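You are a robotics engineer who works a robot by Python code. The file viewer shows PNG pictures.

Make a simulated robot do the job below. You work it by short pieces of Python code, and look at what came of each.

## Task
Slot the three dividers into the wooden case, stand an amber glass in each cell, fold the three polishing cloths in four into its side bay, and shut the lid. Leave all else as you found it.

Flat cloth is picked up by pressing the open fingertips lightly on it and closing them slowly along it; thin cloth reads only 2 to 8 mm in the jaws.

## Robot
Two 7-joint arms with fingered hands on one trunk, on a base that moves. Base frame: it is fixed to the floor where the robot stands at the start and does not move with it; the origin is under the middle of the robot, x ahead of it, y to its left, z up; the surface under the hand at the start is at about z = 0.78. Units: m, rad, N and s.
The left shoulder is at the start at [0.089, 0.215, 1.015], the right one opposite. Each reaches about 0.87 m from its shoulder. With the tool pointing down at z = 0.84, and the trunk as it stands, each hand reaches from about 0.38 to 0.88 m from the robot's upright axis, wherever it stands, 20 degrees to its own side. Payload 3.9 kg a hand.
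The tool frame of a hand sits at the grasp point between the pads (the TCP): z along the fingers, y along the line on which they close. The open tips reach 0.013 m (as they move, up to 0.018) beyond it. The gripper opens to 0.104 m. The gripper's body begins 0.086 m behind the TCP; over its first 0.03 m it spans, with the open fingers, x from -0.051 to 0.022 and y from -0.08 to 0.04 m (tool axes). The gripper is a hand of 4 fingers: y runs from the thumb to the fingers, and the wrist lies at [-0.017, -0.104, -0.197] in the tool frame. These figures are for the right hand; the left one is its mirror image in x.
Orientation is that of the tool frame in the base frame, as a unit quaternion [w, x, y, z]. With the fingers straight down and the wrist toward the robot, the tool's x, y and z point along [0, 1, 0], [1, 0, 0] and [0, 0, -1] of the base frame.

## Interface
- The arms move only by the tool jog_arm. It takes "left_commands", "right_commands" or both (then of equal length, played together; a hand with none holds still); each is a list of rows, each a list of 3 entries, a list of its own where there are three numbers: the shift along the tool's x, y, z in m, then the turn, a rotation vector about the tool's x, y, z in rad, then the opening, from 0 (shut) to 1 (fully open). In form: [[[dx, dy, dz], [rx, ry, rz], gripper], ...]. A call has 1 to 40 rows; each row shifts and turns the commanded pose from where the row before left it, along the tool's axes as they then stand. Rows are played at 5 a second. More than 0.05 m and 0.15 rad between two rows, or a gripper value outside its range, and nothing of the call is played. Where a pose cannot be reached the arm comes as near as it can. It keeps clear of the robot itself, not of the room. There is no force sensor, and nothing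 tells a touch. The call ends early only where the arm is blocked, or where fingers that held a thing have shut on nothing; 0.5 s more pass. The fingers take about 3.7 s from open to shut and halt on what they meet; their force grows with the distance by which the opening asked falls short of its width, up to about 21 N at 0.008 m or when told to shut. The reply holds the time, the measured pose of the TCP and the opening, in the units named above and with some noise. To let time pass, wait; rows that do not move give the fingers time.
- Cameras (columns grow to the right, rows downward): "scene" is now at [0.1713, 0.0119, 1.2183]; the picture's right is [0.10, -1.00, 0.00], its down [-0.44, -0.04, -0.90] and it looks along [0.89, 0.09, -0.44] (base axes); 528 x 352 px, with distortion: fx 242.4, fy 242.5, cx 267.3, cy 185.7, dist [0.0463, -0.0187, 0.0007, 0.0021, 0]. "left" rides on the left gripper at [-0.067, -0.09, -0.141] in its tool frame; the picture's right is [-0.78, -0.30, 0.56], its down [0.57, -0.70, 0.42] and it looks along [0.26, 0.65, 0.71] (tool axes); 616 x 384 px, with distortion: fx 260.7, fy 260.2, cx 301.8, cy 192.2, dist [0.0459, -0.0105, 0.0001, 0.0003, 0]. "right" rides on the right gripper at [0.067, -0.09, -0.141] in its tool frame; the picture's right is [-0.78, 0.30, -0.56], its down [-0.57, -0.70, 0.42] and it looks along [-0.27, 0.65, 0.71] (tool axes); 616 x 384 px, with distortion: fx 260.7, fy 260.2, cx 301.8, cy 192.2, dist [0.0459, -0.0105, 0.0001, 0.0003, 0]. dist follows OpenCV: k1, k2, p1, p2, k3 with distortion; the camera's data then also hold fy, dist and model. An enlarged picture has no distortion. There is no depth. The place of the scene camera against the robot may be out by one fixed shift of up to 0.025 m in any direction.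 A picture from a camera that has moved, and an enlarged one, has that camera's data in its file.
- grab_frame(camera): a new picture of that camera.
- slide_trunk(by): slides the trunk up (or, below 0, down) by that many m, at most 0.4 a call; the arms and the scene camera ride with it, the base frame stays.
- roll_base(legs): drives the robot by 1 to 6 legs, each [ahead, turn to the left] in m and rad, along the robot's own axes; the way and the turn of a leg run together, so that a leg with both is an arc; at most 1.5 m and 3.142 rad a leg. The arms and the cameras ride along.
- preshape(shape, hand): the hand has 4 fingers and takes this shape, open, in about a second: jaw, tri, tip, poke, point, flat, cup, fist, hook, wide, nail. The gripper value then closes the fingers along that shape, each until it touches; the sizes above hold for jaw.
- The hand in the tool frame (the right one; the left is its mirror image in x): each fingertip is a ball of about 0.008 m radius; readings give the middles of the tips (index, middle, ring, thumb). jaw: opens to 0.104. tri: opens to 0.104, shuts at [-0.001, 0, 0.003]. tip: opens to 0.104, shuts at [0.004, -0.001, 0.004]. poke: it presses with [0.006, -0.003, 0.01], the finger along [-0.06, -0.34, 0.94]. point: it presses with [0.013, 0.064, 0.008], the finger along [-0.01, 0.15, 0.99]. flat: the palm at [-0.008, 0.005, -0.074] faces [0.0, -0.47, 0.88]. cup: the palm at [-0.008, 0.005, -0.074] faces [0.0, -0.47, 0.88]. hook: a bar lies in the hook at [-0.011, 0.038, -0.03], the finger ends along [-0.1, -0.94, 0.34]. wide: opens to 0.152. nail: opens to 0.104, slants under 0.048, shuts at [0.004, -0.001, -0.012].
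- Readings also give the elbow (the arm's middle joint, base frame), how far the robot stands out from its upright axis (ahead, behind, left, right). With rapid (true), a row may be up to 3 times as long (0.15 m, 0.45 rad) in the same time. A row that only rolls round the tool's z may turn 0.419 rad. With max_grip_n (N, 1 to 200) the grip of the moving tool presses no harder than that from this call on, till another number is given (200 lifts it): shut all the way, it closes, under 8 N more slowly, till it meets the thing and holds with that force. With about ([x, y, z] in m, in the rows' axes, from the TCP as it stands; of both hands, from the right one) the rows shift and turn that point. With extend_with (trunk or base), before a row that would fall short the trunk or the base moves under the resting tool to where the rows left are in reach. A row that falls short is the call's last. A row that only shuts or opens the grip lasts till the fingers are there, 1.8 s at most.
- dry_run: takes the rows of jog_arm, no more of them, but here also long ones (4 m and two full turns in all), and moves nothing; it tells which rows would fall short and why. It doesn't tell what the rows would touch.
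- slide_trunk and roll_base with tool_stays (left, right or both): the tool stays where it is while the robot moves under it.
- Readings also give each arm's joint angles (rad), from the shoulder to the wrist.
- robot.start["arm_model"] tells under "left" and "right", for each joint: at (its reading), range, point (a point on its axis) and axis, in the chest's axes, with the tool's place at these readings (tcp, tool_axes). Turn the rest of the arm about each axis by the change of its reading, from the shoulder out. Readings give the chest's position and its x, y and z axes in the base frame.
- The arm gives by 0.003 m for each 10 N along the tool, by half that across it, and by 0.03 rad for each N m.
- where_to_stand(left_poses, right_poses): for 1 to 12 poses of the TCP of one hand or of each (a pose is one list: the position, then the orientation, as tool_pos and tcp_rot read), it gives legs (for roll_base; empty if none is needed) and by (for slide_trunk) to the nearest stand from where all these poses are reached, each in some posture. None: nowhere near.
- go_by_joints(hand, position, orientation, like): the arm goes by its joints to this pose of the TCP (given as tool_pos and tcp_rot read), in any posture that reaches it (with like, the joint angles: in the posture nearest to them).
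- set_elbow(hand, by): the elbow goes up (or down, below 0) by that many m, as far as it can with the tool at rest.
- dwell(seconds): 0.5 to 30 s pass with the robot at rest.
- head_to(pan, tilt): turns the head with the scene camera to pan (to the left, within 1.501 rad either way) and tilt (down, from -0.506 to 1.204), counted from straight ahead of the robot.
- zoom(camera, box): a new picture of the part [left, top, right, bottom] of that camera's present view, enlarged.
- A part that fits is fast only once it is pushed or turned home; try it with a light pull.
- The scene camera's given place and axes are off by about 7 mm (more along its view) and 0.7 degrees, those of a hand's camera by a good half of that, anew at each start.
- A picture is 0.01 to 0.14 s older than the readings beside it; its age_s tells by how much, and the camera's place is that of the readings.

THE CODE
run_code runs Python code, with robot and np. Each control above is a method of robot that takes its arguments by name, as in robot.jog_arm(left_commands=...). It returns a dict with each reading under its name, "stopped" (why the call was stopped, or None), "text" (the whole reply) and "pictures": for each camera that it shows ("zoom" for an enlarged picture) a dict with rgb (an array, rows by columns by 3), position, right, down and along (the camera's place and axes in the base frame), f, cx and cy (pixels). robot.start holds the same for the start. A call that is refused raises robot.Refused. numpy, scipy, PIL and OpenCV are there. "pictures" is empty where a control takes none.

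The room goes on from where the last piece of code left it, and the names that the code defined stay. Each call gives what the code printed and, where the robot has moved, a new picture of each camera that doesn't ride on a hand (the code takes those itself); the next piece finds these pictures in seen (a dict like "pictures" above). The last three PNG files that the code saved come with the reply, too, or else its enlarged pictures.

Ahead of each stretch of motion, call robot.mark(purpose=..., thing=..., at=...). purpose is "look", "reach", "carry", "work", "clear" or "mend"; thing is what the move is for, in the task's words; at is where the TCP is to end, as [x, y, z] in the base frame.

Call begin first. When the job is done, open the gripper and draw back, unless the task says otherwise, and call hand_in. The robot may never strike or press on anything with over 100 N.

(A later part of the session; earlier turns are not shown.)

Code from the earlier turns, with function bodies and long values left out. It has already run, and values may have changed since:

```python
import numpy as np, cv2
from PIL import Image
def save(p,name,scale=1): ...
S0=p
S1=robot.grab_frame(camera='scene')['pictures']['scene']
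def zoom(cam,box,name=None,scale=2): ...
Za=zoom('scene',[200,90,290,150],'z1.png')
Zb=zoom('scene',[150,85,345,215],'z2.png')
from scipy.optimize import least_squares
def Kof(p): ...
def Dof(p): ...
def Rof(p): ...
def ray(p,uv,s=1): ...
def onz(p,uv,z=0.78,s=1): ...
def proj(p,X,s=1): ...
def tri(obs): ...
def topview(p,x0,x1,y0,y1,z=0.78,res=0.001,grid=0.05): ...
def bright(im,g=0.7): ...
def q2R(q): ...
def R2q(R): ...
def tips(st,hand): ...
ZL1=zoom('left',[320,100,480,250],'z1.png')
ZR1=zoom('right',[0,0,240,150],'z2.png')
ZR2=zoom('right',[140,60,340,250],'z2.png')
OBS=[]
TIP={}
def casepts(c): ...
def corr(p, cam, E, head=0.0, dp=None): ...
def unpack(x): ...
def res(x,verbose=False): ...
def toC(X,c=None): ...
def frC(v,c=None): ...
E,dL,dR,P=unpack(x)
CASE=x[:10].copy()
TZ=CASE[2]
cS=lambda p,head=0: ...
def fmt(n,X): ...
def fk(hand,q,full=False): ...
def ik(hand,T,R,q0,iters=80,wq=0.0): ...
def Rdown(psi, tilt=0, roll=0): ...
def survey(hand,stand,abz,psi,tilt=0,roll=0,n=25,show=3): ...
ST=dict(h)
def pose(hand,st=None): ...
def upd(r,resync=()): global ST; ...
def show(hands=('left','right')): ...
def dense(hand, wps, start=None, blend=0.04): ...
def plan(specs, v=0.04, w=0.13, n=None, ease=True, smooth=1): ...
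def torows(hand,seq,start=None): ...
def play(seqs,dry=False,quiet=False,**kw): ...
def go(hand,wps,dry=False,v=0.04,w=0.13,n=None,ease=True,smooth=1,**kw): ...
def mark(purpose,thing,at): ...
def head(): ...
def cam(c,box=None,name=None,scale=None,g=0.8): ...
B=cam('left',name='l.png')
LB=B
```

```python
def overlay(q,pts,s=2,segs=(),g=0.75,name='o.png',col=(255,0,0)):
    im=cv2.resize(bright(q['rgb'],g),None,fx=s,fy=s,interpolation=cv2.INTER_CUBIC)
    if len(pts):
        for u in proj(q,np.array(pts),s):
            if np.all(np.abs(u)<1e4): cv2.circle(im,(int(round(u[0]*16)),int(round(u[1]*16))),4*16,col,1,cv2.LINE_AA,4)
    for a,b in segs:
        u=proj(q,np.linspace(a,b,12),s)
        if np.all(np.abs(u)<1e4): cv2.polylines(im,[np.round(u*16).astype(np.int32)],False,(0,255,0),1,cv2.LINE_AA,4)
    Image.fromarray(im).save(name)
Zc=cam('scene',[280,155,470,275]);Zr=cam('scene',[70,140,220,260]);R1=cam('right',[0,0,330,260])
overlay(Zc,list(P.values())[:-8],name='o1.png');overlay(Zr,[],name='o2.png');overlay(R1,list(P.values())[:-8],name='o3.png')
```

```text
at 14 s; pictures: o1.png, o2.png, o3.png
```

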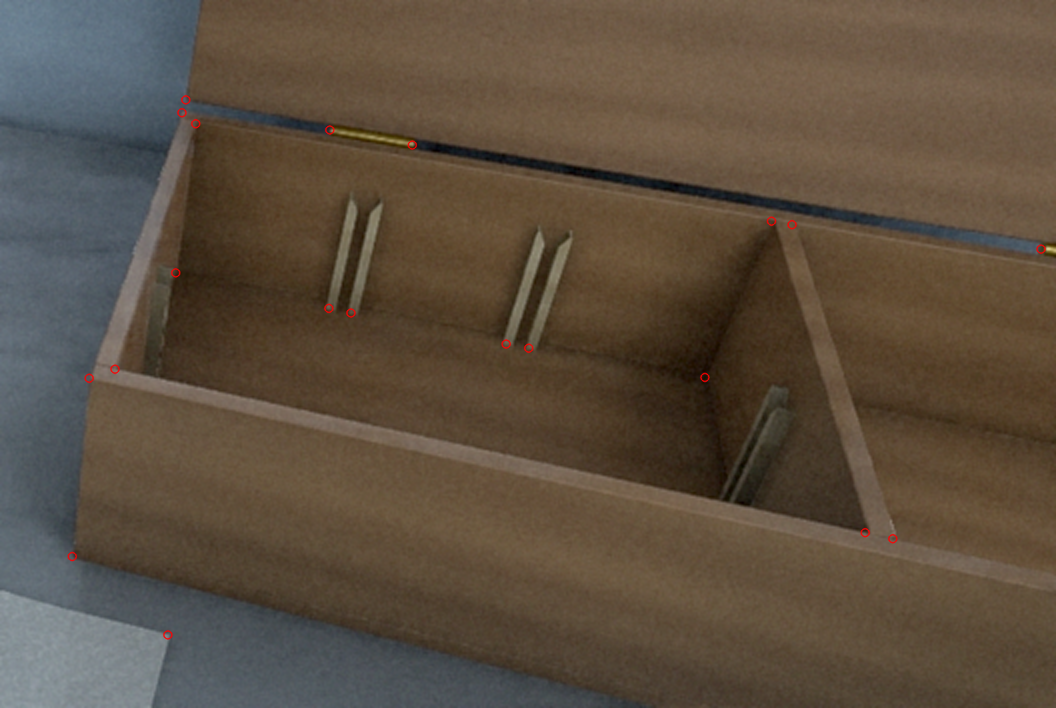

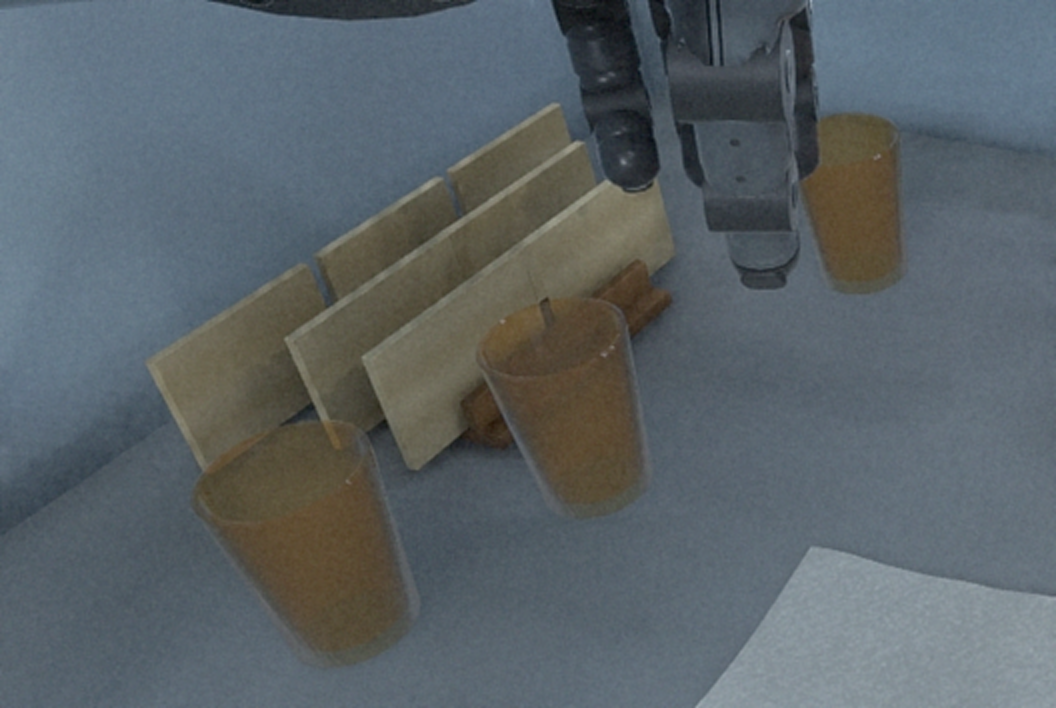

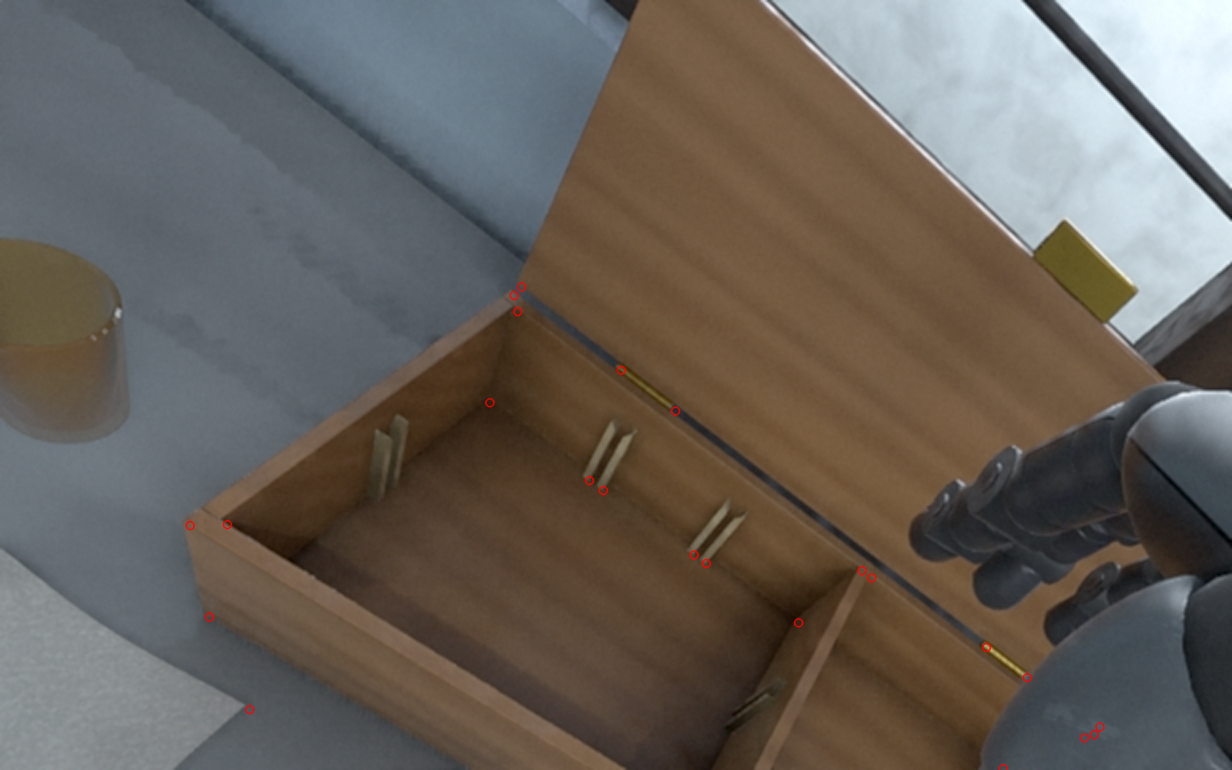

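```python
HEADS={'S3':head()}
OBS.append((Zc['raw'],'scene','S3',2,dict(FLT=(92,375),FLB=(75,556),BLT=(184,110),iFLT=(117,367),iBLT=(197,120),PBL=(775,219),PBR=(795,223),PFL=(870,532),PFR=(897,537),wc=(169,635),h1a=(331,129),h1b=(413,144),h2a=(1042,248),gAlb=(332,309),gArb=(355,313),gBlb=(509,343),gBrb=(533,349),lidBL=(187,100))))
OBS.append((R1['raw'],'right','R0',2,dict(FLT=(188,522),iFLT=(226,523),BLT=(514,293),iBLT=(517,309),wc=(247,707),h1a=(620,369),h1b=(675,410),h2a=(987,646),h2b=(1027,678),gAlb=(586,477),gArb=(601,488),gBlb=(692,553),gBrb=(704,562),PBL=(861,569),PBR=(872,578),lidBL=(521,286))))
OBS.append((Zr['raw'],'scene','S3',2,dict(d3F=(153,361),s1a=(303,264),s1b=(321,254),s2a=(437,178),s2b=(450,170),d3B=(555,104),d2F=(289,340),d2B=(580,141),d1F=(367,356),d1Fb=(414,468),d1Bb=(676,252),wc2=(811,547))))
OBS.append((Za,'scene','S1',2,dict(d3F=(169,310),s1a=(354,257),s1b=(370,251),s2a=(539,204),s2b=(553,198),d3B=(709,156),d2F=(313,322),d2B=(720,201),d1F=(385,357),d1Fb=(402,533),d1Bb=(799,397))))
OBS.append((Zb,'scene','S1',2,dict(wc2=(649,366),wc=(1011,569))))
OBS.append((LB['raw'],'left','L1',2,dict(FLT=(712,188),FLB=(754,259),wc=(793,278),pc=(1024,270),wc2=(558,297))))
def BA(OBS,verbose=True):
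    global E,CASE,P,DP,TZ
    cp=casepts(CASE);cnt={}
    for o in OBS:
        for n in o[4]: cnt[n]=cnt.get(n,0)+1
    fr=[n for n in cnt if n not in cp and n not in TIP and cnt[n]>1]
    keys=sorted({o[2] for o in OBS if o[1]!='scene'}|set(TIPKEY.values()))
    xf=np.array([P[n] if n in P else tri([(corr(p,c,E,HEADS.get(k,0)),o[n],s) for p,c,k,s,o in OBS if n in o])[0] for n in fr])
    nk=len(keys)
    def un(x):
        E_=dict(scene=x[10:16],left=x[16:22],right=x[22:28],shift=x[28:31]);DP_={k:x[31+3*i:34+3*i] for i,k in enumerate(keys)}
        P_=casepts(x[:10]);P_.update({n:x[31+3*nk+3*i:34+3*nk+3*i] for i,n in enumerate(fr)})
        for k,v in TIP.items(): P_[k]=v+DP_[TIPKEY[k]]
        return E_,DP_,P_
    def rs(x,vb=False):
        E_,DP_,P_=un(x);r=[]
        for p,c,k,s,o in OBS:
            q=corr(p,c,E_,HEADS.get(k,0),DP_.get(k));ns=[n for n in o if n in P_]
            e=proj(q,[P_[n] for n in ns],s)-np.array([o[n] for n in ns])
            w=np.array([0.3 if n in TIP else 1 for n in ns])[:,None]/1.5
            if vb:
                bad={n:[round(a,1) for a in v] for n,v in zip(ns,e.tolist()) if np.hypot(*v)>3}
                if bad: print(c,k,bad)
            r+=list((e*w).ravel())
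        r+=list(E_['scene'][:3]/0.008)+list(E_['scene'][3:]/0.006)+list(E_['shift']/0.013)
        for c in('left','right'): r+=list(E_[c][:3]/0.005)+list(E_[c][3:]/0.003)
        for k in keys: r+=list(DP_[k]/0.002)
        r+=[(P_[n][2]-x[2]-0.001)/0.001 for n in('wc','pc','wc2')]
        return np.array(r)
    x0=np.concatenate([CASE,E['scene'],E['left'],E['right'],E['shift'],np.zeros(3*nk),xf.ravel()])
    so=least_squares(rs,x0,loss='soft_l1',f_scale=2,x_scale=0.01);rs(so.x,verbose)
    E,DP,P=un(so.x);CASE=so.x[:10].copy();TZ=CASE[2]
    print(CASE,np.sqrt(np.diag(np.linalg.inv(so.jac.T@so.jac)))[:10]);print(E);print(DP)
    return fr
TIPKEY={k:('L0' if k[0]=='L' else 'R0') for k in TIP}
for n in BA(OBS): print(n,toC(P[n]))
```

```text
scene S1 {'BLT': [-3.2, 0.2]}
scene S0 {'Rt1': [-3.8, -0.4]}
scene S1 {'Lt3': [1.2, -3.5]}
scene S0 {'Lt3': [1.1, 4.0], 'Lt2': [0.8, 4.4]}
right R0 {'gAlb': [2.3, 2.5]}
[ 0.728   0.2981  0.786  -0.1418  0.4464  0.1929  0.093   0.0076  0.2461  0.007 ] [0.0016 0.0015 0.0015 0.0008 0.0005 0.0004 0.0004 0.0001 0.0003 0.0006]
{'scene': array([ 0.0068,  0.0121, -0.0004,  0.0032,  0.0009,  0.0024]), 'left': array([-0.0042, -0.0023,  0.0107,  0.0017,  0.002 ,  0.0039]), 'right': array([-0.006 ,  0.0043,  0.0007, -0.0023, -0.0024,  0.0015]), 'shift': array([ 0.0189, -0.0023,  0.0087])}
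{'L0': array([ 0.0002,  0.0002, -0.0005]), 'L1': array([-0.0012,  0.0007,  0.0001]), 'R0': array([-0.0016, -0.0009,  0.0002])}
wc [-0.0255  0.0419  0.0004]
pc [-0.0359  0.1919  0.0001]
lidBL [0.197  0.0005 0.0974]
h1a [0.1938 0.0662 0.0962]
h1b [0.1955 0.1022 0.0946]
gAlb [0.1805 0.0816 0.0074]
gArb [0.1804 0.092  0.0075]
gBlb [0.1808 0.1616 0.0071]
gBrb [0.1804 0.1715 0.0075]
h2a [0.1951 0.344  0.0952]
h2b [0.1945 0.3802 0.096 ]
lidBR [0.1974 0.446  0.0978]
lidTR [0.2371 0.4454 0.2864]
lidTL [0.2393 0.     0.2859]
d3F [-0.0733 -0.4937  0.0685]
s1a [ 0.0012 -0.4962  0.0676]
s1b [ 0.0072 -0.4934  0.0691]
s2a [ 0.082  -0.4982  0.0668]
s2b [ 0.0865 -0.4948  0.0689]
d3B [ 0.163  -0.4981  0.0666]
d2F [-0.0452 -0.4533  0.0691]
d2B [ 0.1336 -0.4582  0.0668]
d1F [-0.0423 -0.4175  0.0674]
d1Fb [-0.0409 -0.4187  0.0063]
d1Bb [ 0.1406 -0.4227  0.0024]
wc2 [-0.0233 -0.2368  0.0012]
at 14 s; pictures: none, as the robot has not moved
```

```python
def cc(q,key=None):
    if 'raw' in q: return corr(q['raw'],q['cam'],E,q['st']['robot x, y, heading'][2],DP.get(key))
def hint(obs):
    A=np.zeros((2,2));b=np.zeros(2)
    for p_,uv,s in obs:
        o,d=ray(p_,uv,s);d=d[:2]/np.linalg.norm(d[:2]);M=np.eye(2)-np.outer(d,d);A+=M;b+=M@o[:2]
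    return np.r_[np.linalg.solve(A,b),TZ]
print('corner',toC(hint([(cS(S1),(688,150),2.5),(cc(LB),(420,75),2),(cc(LB),(350,0),2),(cS(S0),(215,310),2.5)])))
print('table left edge',[toC(onz(cc(Zr),uv,TZ,2)) for uv in((5,533),(165,425))])
print('table back edge',[toC(onz(cc(R1),uv,TZ,2)) for uv in((190,5),(520,262))])
print('wall foot',[toC(onz(cc(LB),uv,0,2)) for uv in((622,625),(590,765))],[toC(onz(cc(LB),uv,0.09,2)) for uv in((590,612),(545,765))])
L2=cam('left',name='l.png')
Zg=cam('scene',[0,200,130,340],name='z1.png');Zg2=cam('scene',[180,150,280,240],name='z2.png')
```

```text
corner [ 0.3501 -0.6098  0.    ]
table left edge [array([-0.1212, -0.5535,  0.    ]), array([-0.0491, -0.5533,  0.    ])]
table back edge [array([ 0.3042, -0.2888,  0.    ]), array([ 0.3026, -0.0538,  0.    ])]
wall foot [array([-0.4193, -0.5296, -0.786 ]), array([-0.7015, -0.5155, -0.786 ])] [array([-0.4105, -0.5648, -0.696 ]), array([-0.7164, -0.5658, -0.696 ])]
at 14 s; pictures: l.png, z1.png, z2.png
```

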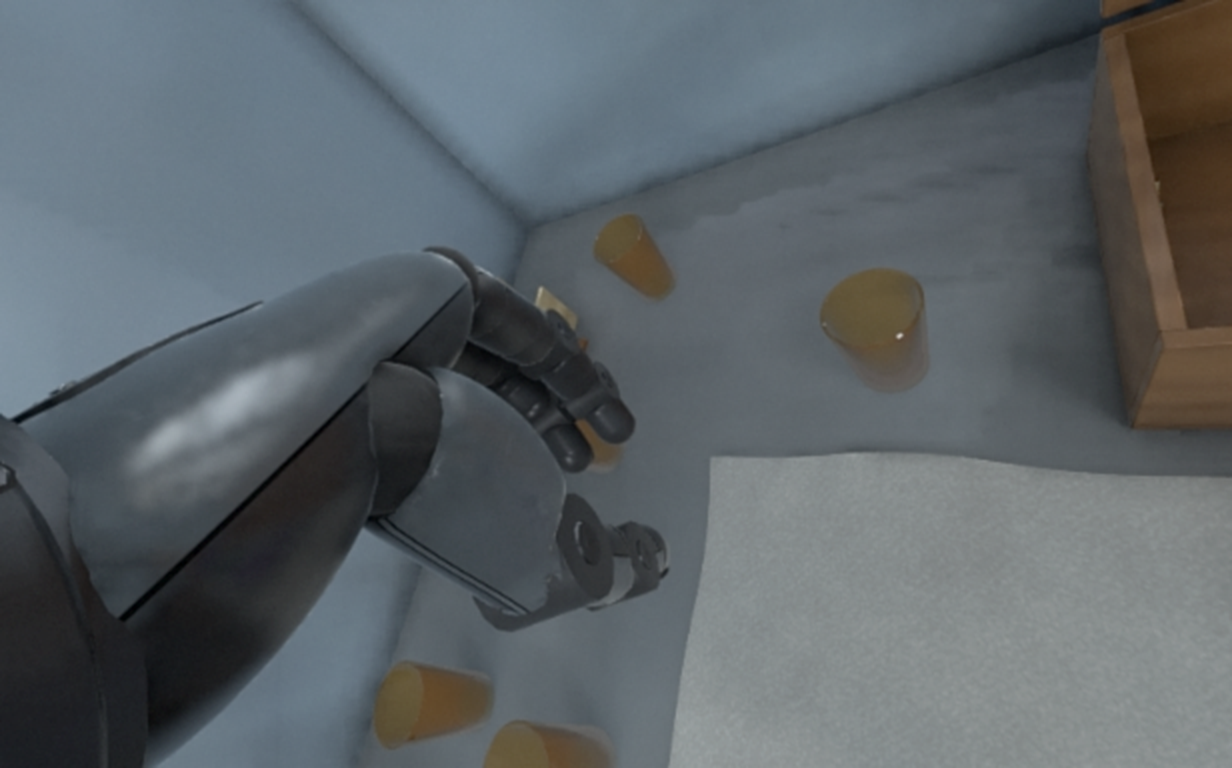

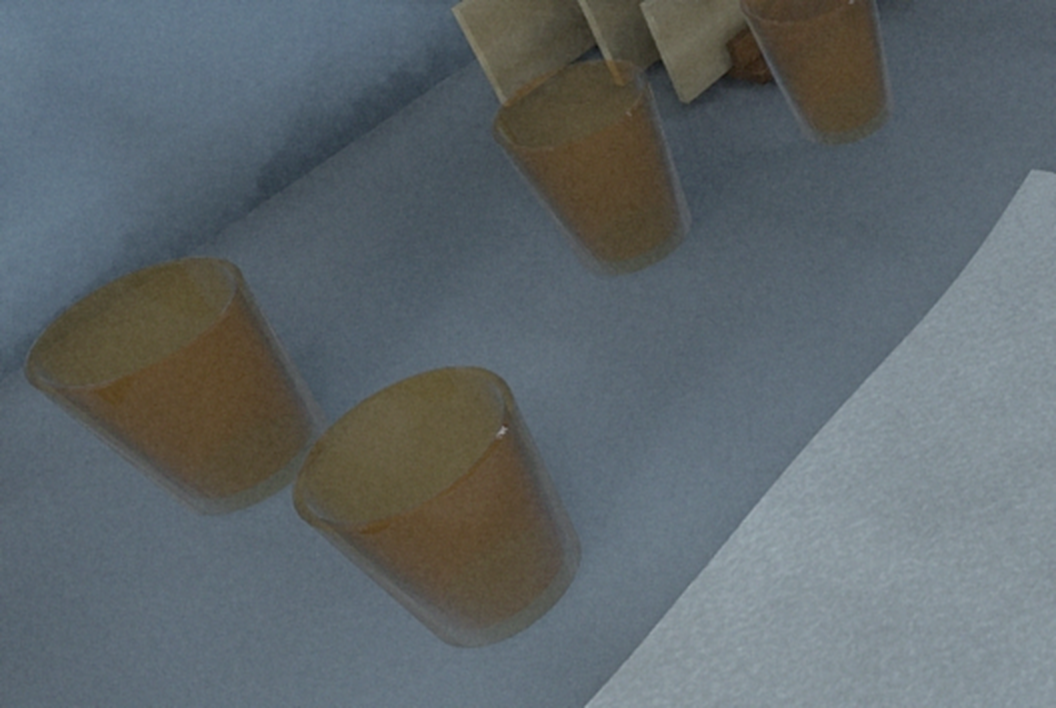

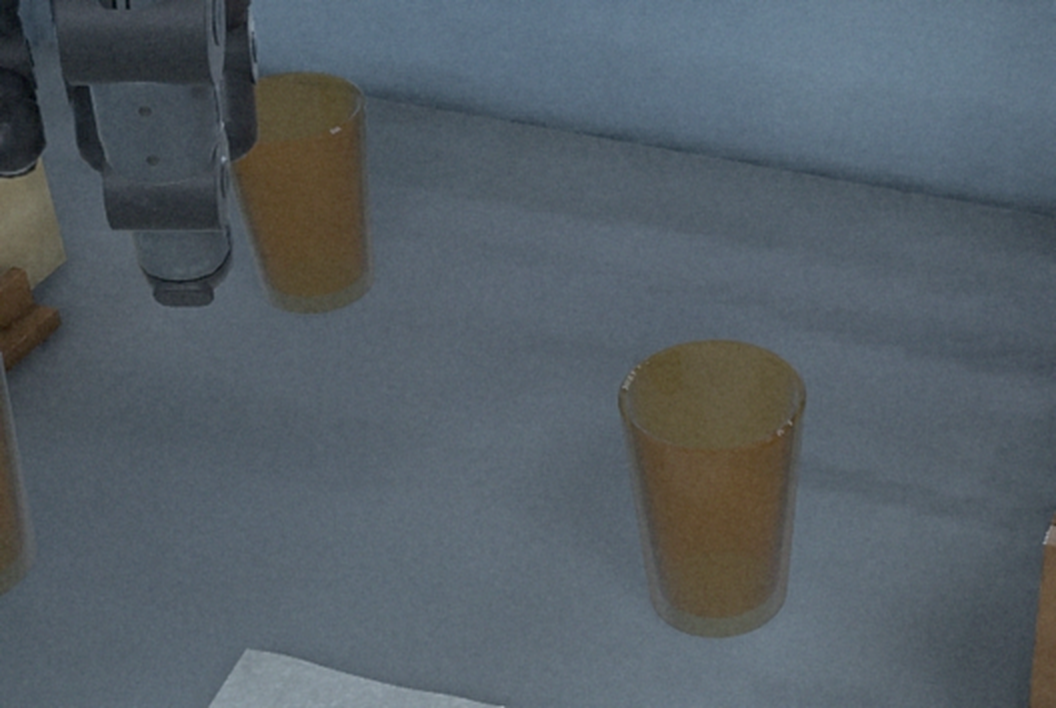

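```python
GO={ 'g6':[(cc(Zg2),2,[(619,398),(805,396),(715,340),(710,449)],[(650,597),(786,597),(717,637)]),(cc(L2),2,[(821,316),(882,268),(924,300),(870,347)],[(897,391)]),(cS(Zb),2,[(839,287),(935,292),(886,268),(887,311)],[(875,422)])],
'g5':[(cc(Zg2),2,[(310,72),(364,98),(300,140)],[(315,313),(369,285)]),(cS(Zb),2,[(720,143),(795,146),(757,130),(757,159)],[(752,257)])],
'g4':[(cc(Zr),2,[(477,352),(578,297),(627,327),(525,378)],[(590,518),(650,482)]),(cS(Za),2,[(499,372),(680,372),(590,337),(590,406)],[(596,638)])],
'g3':[(cc(Zg),2,[(493,128),(610,60),(648,80),(530,148)],[(615,274),(690,220)]),(cS(Za),2,[(167,425),(356,415),(265,383),(255,457)],[(285,693)])],
'g2':[(cc(Zg),2,[(293,495),(465,366),(513,405),(345,530)],[(470,647),(581,555)]),(cS(Zb),2,[(215,340),(317,326),(272,309),(260,357)],[(285,473)])],
'g1':[(cc(Zg),2,[(25,368),(200,257),(241,280),(70,389)],[(215,514)]),(cS(Zb),2,[(119,262),(213,250),(172,236),(160,275)],[(187,386)])]}
GP0=dict(g1=(-0.2436,-0.4273),g2=(-0.2475,-0.3015),g3=(-0.1125,-0.3834),g4=(-0.017,-0.346),g5=(0.165,-0.3245),g6=(0.05,-0.111))
gn=list(GO)
def gres(x):
    H,rt,rb=x[:3];r=[]
    for i,n in enumerate(gn):
        c=x[3+2*i:5+2*i]
        for q,s,top,bot in GO[n]:
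            r+=[np.linalg.norm(toC(onz(q,u,TZ+H,s))[:2]-c)-rt for u in top]+[np.linalg.norm(toC(onz(q,u,TZ,s))[:2]-c)-rb for u in bot]
    return np.array(r)
so=least_squares(gres,np.r_[0.075,0.026,0.02,np.array([GP0[n] for n in gn]).ravel()],loss='soft_l1',f_scale=0.001)
GH,GRt,GRb=so.x[:3];GP={n:so.x[3+2*i:5+2*i] for i,n in enumerate(gn)};print(so.x[:3],GP,np.std(so.fun))
# guides: tips
for n,obs in dict(Al=[(cc(Zc),(352,193),2),(corr(ZL1,'left',E),(475,225),2),(corr(ZR1,'right',E),(789,144),2)],Ar=[(cc(Zc),(381,200),2),(corr(ZL1,'left',E),(498,208),2),(corr(ZR1,'right',E),(822,168),2)],Lf=[(cc(R1),(375,429),2),(corr(ZR1,'right',E),(381,23),2)],Lb=[(cc(R1),(397,415),2),(corr(ZR1,'right',E),(421,17),2)]).items():
    X,e=tri(obs);print(n,toC(X),e)
for uv in((344,256),(353,256),(364,258),(374,258)):
    o,d=ray(cc(Zc),uv,2);oc=toC(o);dc=toC(o+d)-oc;print(oc+dc*(0.180-oc[0])/dc[0])
Zq=cam('scene',[325,180,390,222],name='z1.png')
```

```text
[0.0785 0.0273 0.0211] {'g6': array([ 0.0489, -0.1113]), 'g5': array([ 0.161 , -0.3218]), 'g4': array([-0.0182, -0.3441]), 'g3': array([-0.1129, -0.3795]), 'g2': array([-0.247 , -0.2989]), 'g1': array([-0.2419, -0.426 ])} 0.0009919958053089366
Al [0.1804 0.0809 0.0729] [0.0009, 0.0009, 0.0001]
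Ar [0.1832 0.0933 0.0716] [0.001, 0.0006, 0.0011]
Lf [0.0938 0.0025 0.0674] [0.0004, 0.0004]
Lb [0.1061 0.004  0.069 ] [0.0004, 0.0004]
[0.18   0.0825 0.0388]
[0.18   0.0864 0.0397]
[0.18   0.0913 0.0397]
[0.18   0.0956 0.0408]
at 14 s; pictures: z1.png
```

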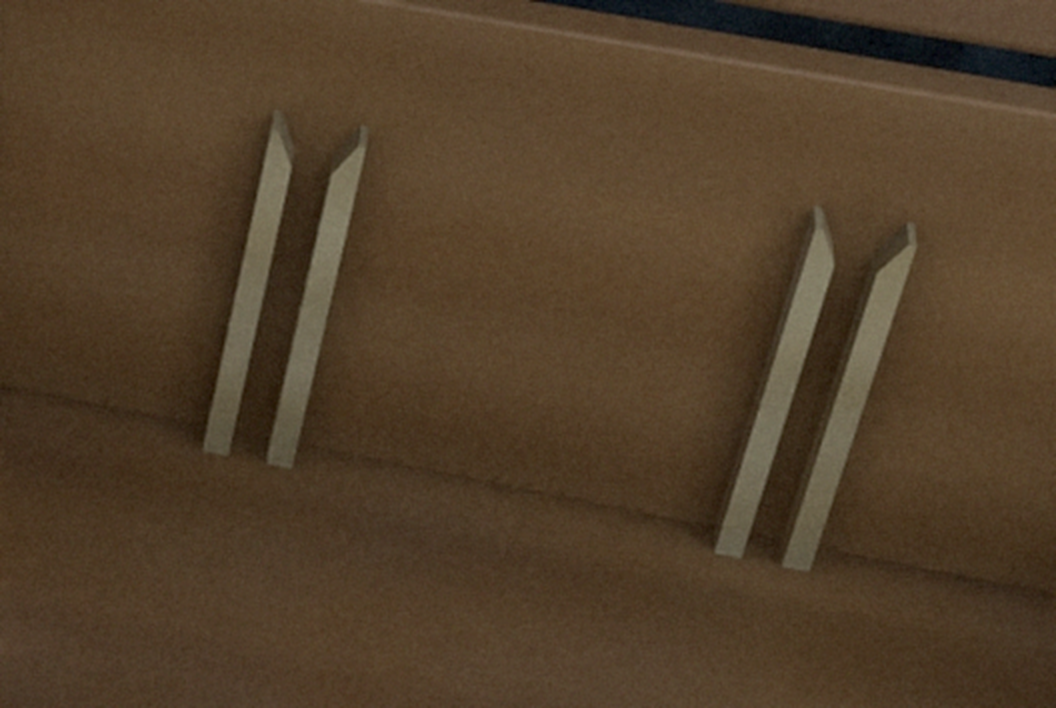

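```python
YAW=CASE[3]
def RC(psi=0,tilt=0,roll=0): return Rdown(YAW+psi,tilt,roll)
sq=plan({'left':[(frC([0.0,-0.42,0.18]),RC(1.3),0.22),(frC([0.040,-0.497,0.105]),RC(np.pi/2),0.2)],
         'right':[(frC([-0.02,0.34,0.26]),RC(0.4),1.0),(frC([-0.01,0.39,0.22]),RC(0.6),1.0)]})
r=play(sq,dry=True)
if 'every row' in r['text']:
    mark('reach','long divider',frC([0.040,-0.497,0.105]))
    play(sq)
    A=cam('scene',[40,90,220,240],name='z1.png');B=cam('left',name='l.png');C_=cam('right',name='r.png')
    print(ST['left_fingertips'])
```

```text
dry 12 right hand would fall short: row 9, 10, 11, 12 (row 9: joint 7 at its end (1 is at the shoulder); short by 0.02 m and 0.07 rad; another posture of the arm reaches the last pose; with extend_with the robot looks for a place from which the rows are in reach)
left fingertips at the last pose, as now bent (base frame): [[0.85, 0.806, 0.886], [0.83, 0.809, 0.887], [0.809, 0.813, 0.891], [0.834, 0.76, 0.888]]
right fingertips at the last pose, as now bent (base frame): [[0.71, -0.05, 1.003], [0.722, -0.07, 1.002], [0.732, -0.092, 1.006], [0.609, -0.113, 1.005]]
at 14 s; pictures: scene
```

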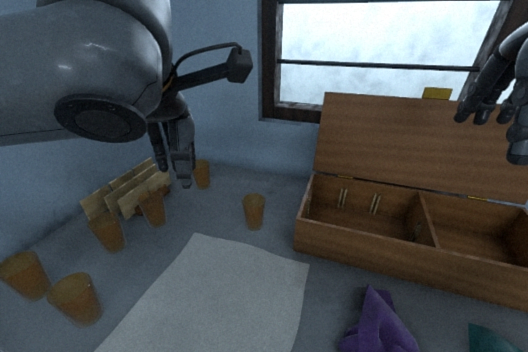

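```python
sq=plan({'left':[(frC([0.0,-0.42,0.18]),RC(1.3),0.22),(frC([0.040,-0.497,0.105]),RC(np.pi/2),0.2)],
         'right':[(frC([-0.02,0.34,0.26]),RC(0.1),1.0),(frC([-0.01,0.40,0.22]),RC(0.2),1.0)]})
r=play(sq,dry=True)
if 'every row' in r['text']:
    mark('reach','long divider',frC([0.040,-0.497,0.105]))
    play(sq)
    A=cam('scene',[40,90,220,240],name='z1.png');B=cam('left',name='l.png');C_=cam('right',name='r.png')
    print(ST['left_fingertips'])
```

```text
dry 12 every row is in reach
left fingertips at the last pose, as now bent (base frame): [[0.85, 0.806, 0.886], [0.83, 0.809, 0.887], [0.809, 0.813, 0.891], [0.834, 0.76, 0.888]]
right fingertips at the last pose, as now bent (base frame): [[0.72, -0.081, 1.003], [0.722, -0.104, 1.002], [0.723, -0.128, 1.006], [0.601, -0.1, 1.005]]
left pos [0.8379 0.7849 0.8907] C [ 0.04   -0.4974  0.1047] err [ 0.      0.0004 -0.0003] rot [-0.002  0.004 -0.002] w 0.0209 q [1.393, 1.442, -1.372, 1.361, 1.147, -1.648, 1.74] elb [-0.33 -0.38  0.27]
right pos [ 0.6616 -0.0966  1.0055] C [-0.01    0.4002  0.2195] err [-0.     -0.0002 -0.0005] rot [-0.     0.003 -0.001] w 0.1037 q [1.283, 1.805, -0.888, 1.719, -1.316, 1.244, -2.988] elb [-0.4   0.58  0.31]
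t 16.9 stopped None base [0.1669, 0.2819, -0.113] chest [0.1703, 0.2833, 0.988]
[[-0.0084, 0.0174, 0.0033], [0.0117, 0.0173, 0.0042], [0.0312, 0.019, -0.0003], [-0.0001, -0.019, 0.0021]]
at 17 s; pictures: scene, z1.png, l.png, r.png
```

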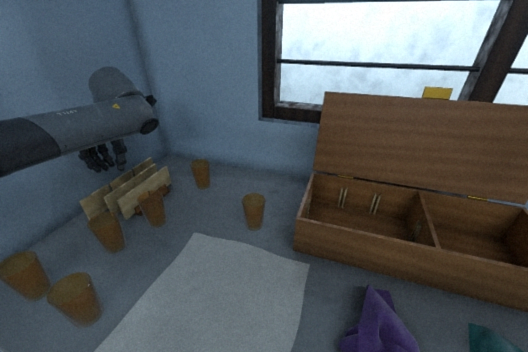

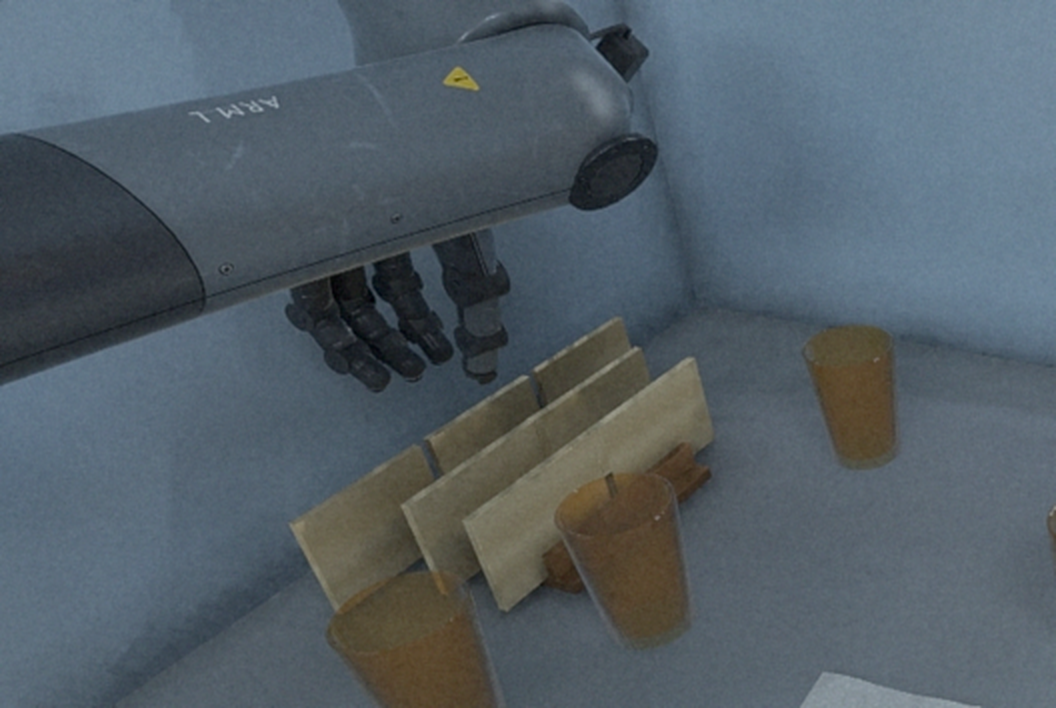

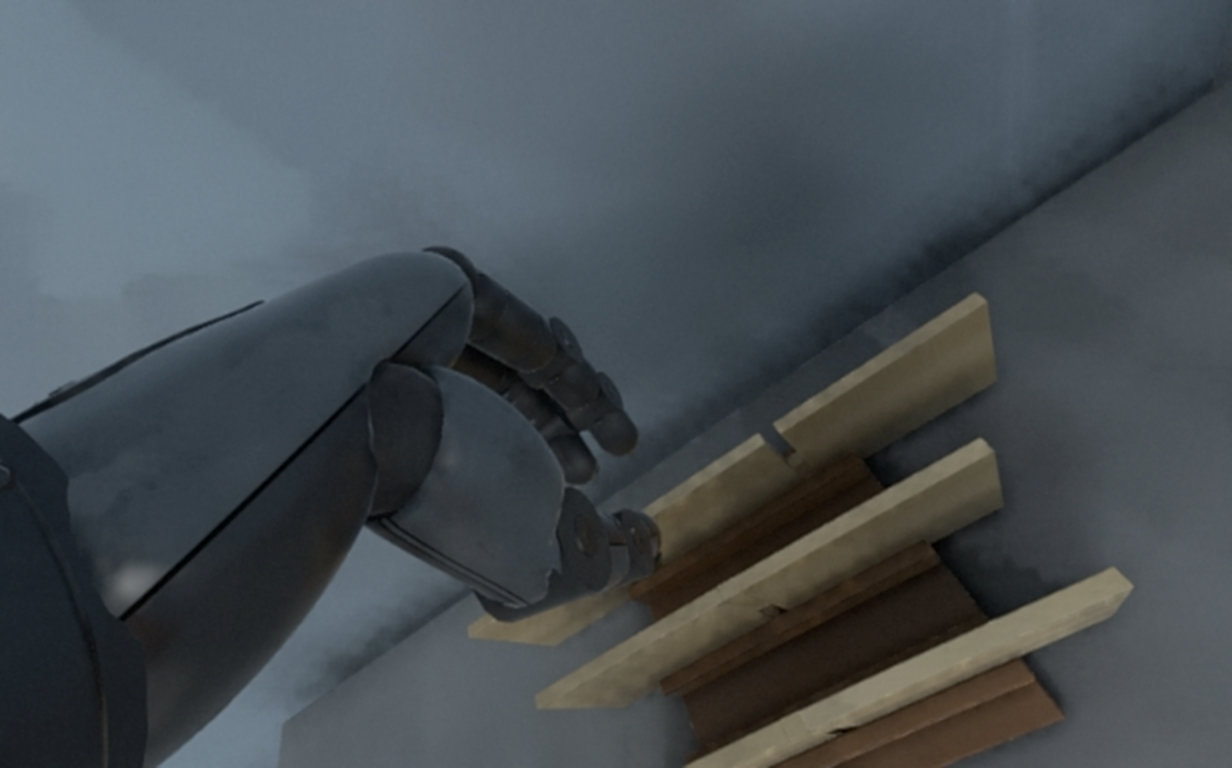

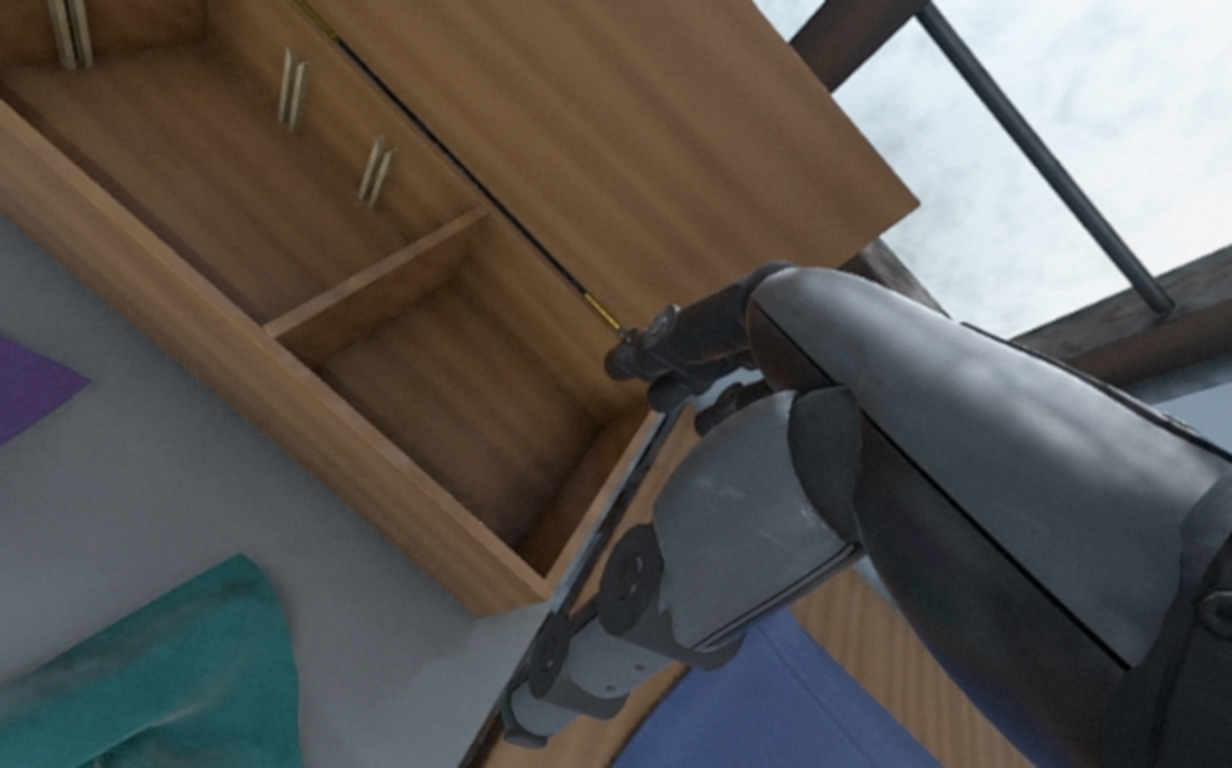

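```python
LA=B;SA=A
Zl=cam('left',[220,130,580,384],name='z1.png')
for n,uv,uv2 in (('d3B',(981,297),(616,319)),('s2b',(776,426),(536,369)),('s2a',(761,439),(526,377)),('d3F',(470,631),(294,523)),('d2B',(987,443),(637,347)),('d2F',(536,699),(405,506)),('d1B',(1123,577),(691,359))):
    X,e=tri([(LA,uv,2),(SA,uv2,2)]);print(n,toC(X),e,toC(onz(LA,uv,TZ+0.068,2)))
T=tips(ST,'left');overlay(SA,T,name='o1.png');overlay(LA,T,name='o2.png')
```

```text
d3B [ 0.1701 -0.505   0.0611] [0.0017, 0.0017] [ 0.1687 -0.4999  0.068 ]
s2b [ 0.0952 -0.503   0.0635] [0.0002, 0.0002] [ 0.0956 -0.5004  0.068 ]
s2a [ 0.0876 -0.5034  0.0618] [0.0008, 0.0008] [ 0.0887 -0.4993  0.068 ]
d3F [-0.0676 -0.5031  0.0616] [0.0014, 0.0014] [-0.0599 -0.4984  0.068 ]
d2B [ 0.1402 -0.4639  0.0627] [0.0012, 0.0012] [ 0.1401 -0.4613  0.068 ]
d2F [-0.038  -0.4637  0.0614] [0.0008, 0.0008] [-0.032  -0.4611  0.068 ]
d1B [ 0.1402 -0.4234  0.0616] [0.0011, 0.0011] [ 0.1398 -0.4221  0.068 ]
at 17 s; pictures: z1.png, o1.png, o2.png
```

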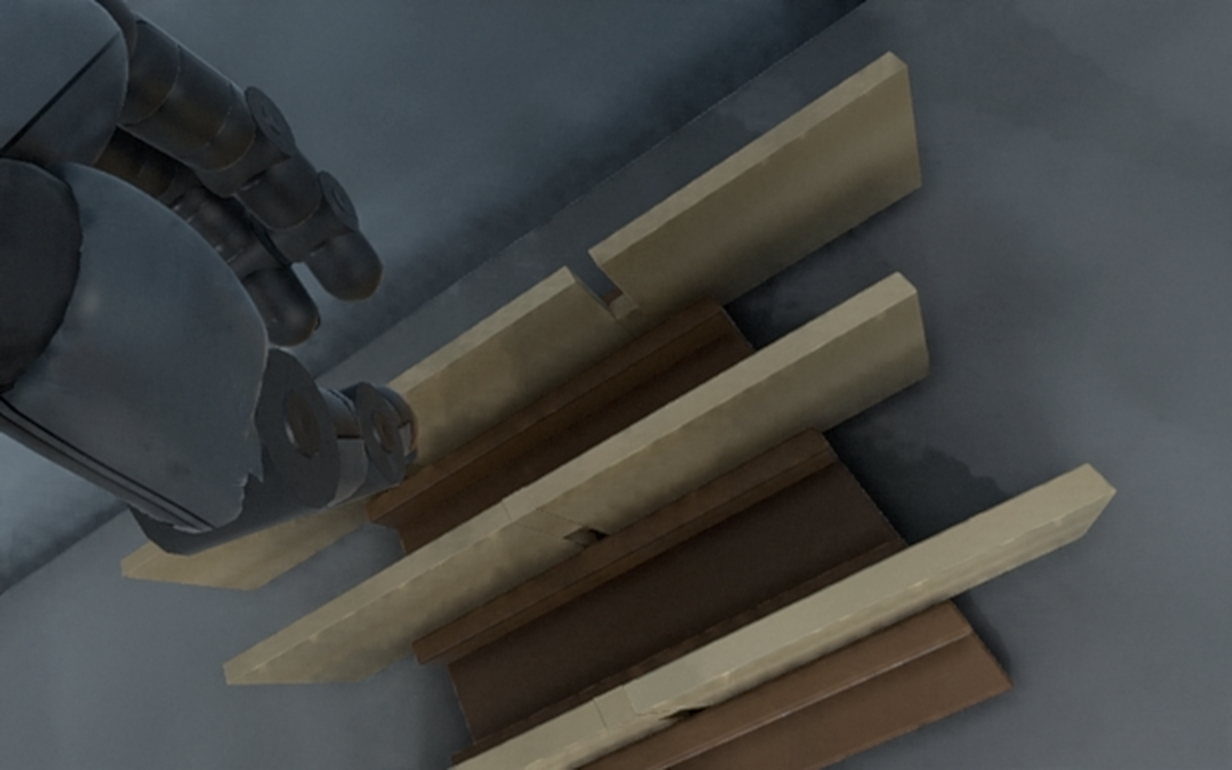

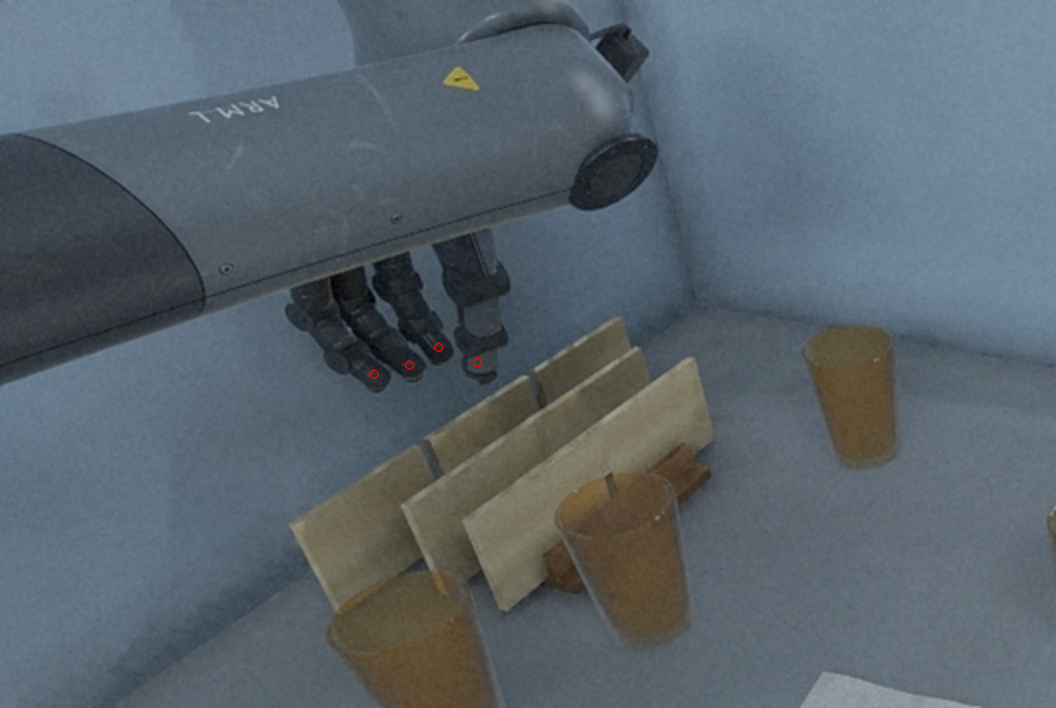

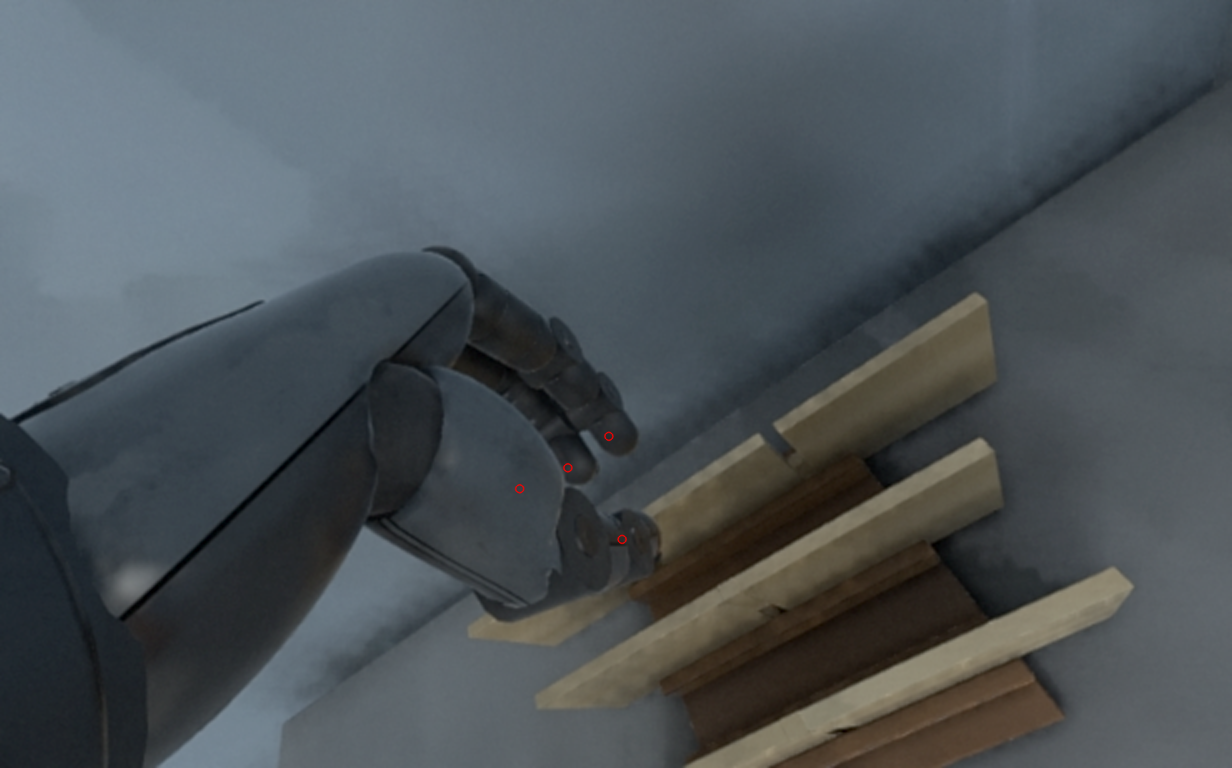

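```python
HEADS['S4']=head()
for i in range(4): TIP['La%d'%i]=tips(ST,'left')[i];TIPKEY['La%d'%i]='L3'
OBS.append((Zl['raw'],'left','L3',2,dict(d3B=(898,59),s2b=(593,257),s2a=(572,275),d3F=(122,569),d2B=(907,280),d2F=(225,675),d1B=(1102,477),La0=(352,269),La1=(290,316))))
OBS.append((SA['raw'],'scene','S4',2,dict(d3B=(616,319),s2b=(536,369),s2a=(526,377),d3F=(294,523),d2B=(637,347),d2F=(405,506),d1B=(691,359),d1F=(467,520),La0=(438,349),La1=(410,366),La2=(375,376))))
OBS[10+3][4]['d1B']=(793,231)
OBS.append((ZR2,'right','R0',2,dict(Rt0=(897,494),Rt1=(983,559))))
for n in BA(OBS): print(n,toC(P[n]))
Zl=dict(Zl,**cc(Zl,'L3'))
for n,uv in (('d3B',(921,187)),('d3F',(249,590)),('d2B',(930,373)),('d2F',(368,681))):
    o,d=ray(Zl,uv,2);X=P[n]+frC([0,0.002,0])-frC([0,0,0]);t=(X-o)[:2]@d[:2]/(d[:2]@d[:2]);print(n,toC(o+t*d))
```

```text
scene S1 {'BLT': [-3.3, -0.2]}
scene S0 {'Rt0': [-0.2, 3.6], 'Rt1': [-1.8, 3.4]}
scene S1 {'Lt3': [3.5, -2.4], 'Lt0': [3.4, -0.1]}
scene S0 {'Lt3': [3.7, 5.6], 'Lt0': [4.6, 2.8], 'Lt1': [1.7, 2.8], 'Lt2': [2.9, 5.4], 'Rt3': [1.4, 5.3]}
right R0 {'gAlb': [2.2, 2.3]}
scene S3 {'s2a': [3.0, -0.7]}
left L3 {'La0': [-3.1, 1.3], 'La1': [-5.2, 3.3]}
right R0 {'Rt0': [2.8, -3.0], 'Rt1': [2.2, -4.1]}
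[ 0.7298  0.3004  0.7859 -0.1427  0.4464  0.1928  0.0931  0.0076  0.2461  0.0069] [0.0012 0.0012 0.0013 0.0008 0.0004 0.0003 0.0004 0.0001 0.0003 0.0006]
{'scene': array([0.0061, 0.0126, 0.0002, 0.0034, 0.0008, 0.0023]), 'left': array([-0.0041, -0.0011,  0.0117, -0.0016,  0.002 ,  0.0054]), 'right': array([-0.0078,  0.0039,  0.0009, -0.0009, -0.0052,  0.0024]), 'shift': array([0.0205, 0.0005, 0.0088])}
{'L0': array([ 0.0002, -0.0001, -0.0009]), 'L1': array([ 0.0001, -0.0001,  0.0001]), 'L3': array([-0.0016, -0.0016,  0.0012]), 'R0': array([-0.0025,  0.0013, -0.0006])}
wc [-0.0256  0.0419  0.0005]
pc [-0.036   0.1919  0.0002]
lidBL [0.197  0.0005 0.0973]
h1a [0.1939 0.0662 0.0961]
h1b [0.1955 0.1022 0.0945]
gAlb [0.1805 0.0816 0.0073]
gArb [0.1803 0.092  0.0074]
gBlb [0.1807 0.1616 0.0071]
gBrb [0.1803 0.1715 0.0075]
h2a [0.195  0.344  0.0952]
h2b [0.1944 0.3803 0.0961]
lidBR [0.1971 0.446  0.0979]
lidTR [0.2381 0.4454 0.286 ]
lidTL [ 0.2395 -0.0001  0.2858]
d3F [-0.0709 -0.4981  0.0661]
s1a [ 0.0023 -0.498   0.0665]
s1b [ 0.0083 -0.4952  0.0681]
s2a [ 0.0826 -0.4986  0.0661]
s2b [ 0.0893 -0.4987  0.0671]
d3B [ 0.1642 -0.4997  0.0655]
d2F [-0.0418 -0.4588  0.066 ]
d2B [ 0.1348 -0.46    0.0658]
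d1F [-0.0418 -0.4185  0.0668]
d1Fb [-0.0402 -0.4198  0.0055]
d1Bb [ 0.1417 -0.4239  0.0014]
wc2 [-0.0233 -0.2368  0.0011]
d1B [ 0.1348 -0.42    0.0654]
d3B [ 0.1647 -0.4974  0.004 ]
d3F [-0.0711 -0.4957  0.0087]
d2B [ 0.1352 -0.4578  0.0032]
d2F [-0.0419 -0.4564  0.0004]
at 17 s; pictures: none, as the robot has not moved
```

```python
tgt=frC([0.0475,-0.4990,0.057])-DP['L3']
mark('reach','long divider',tgt)
go('left',[(tgt+[0,0,0.02],RC(np.pi/2)),(tgt,)],v=[0.02,0.012])
go('left',[(tgt,None,0.0)],n=1)
print(ST['left_fingertips'])
A=cam('scene',[60,130,190,230],name='z1.png');B=cam('left',[220,130,580,384],name='l.png')
```

```text
left pos [0.8489 0.7891 0.8409] C [ 0.0484 -0.5007  0.055 ] err [-0.0004 -0.0001 -0.0007] rot [-0.004  0.002  0.   ] w 0.0209 q [1.349, 1.395, -1.438, 1.316, 1.145, -1.546, 1.782] elb [-0.32 -0.37  0.26]
t 18.5 stopped None base [0.1669, 0.2819, -0.113] chest [0.1703, 0.2833, 0.9878]
left pos [0.8489 0.7891 0.8408] C [ 0.0484 -0.5007  0.0549] err [-0.0004 -0.0001 -0.0008] rot [-0.004  0.002  0.   ] w 0.0008 q [1.347, 1.395, -1.438, 1.316, 1.145, -1.546, 1.782] elb [-0.32 -0.37  0.26]
t 20.4 stopped None base [0.1669, 0.2819, -0.113] chest [0.1703, 0.2834, 0.9878]
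[[-0.0071, 0.0077, 0.0038], [0.0114, 0.0064, 0.0034], [0.0295, 0.0045, 0.0013], [-0.0002, -0.0093, 0.0022]]
at 20 s; pictures: scene, z1.png, l.png
```

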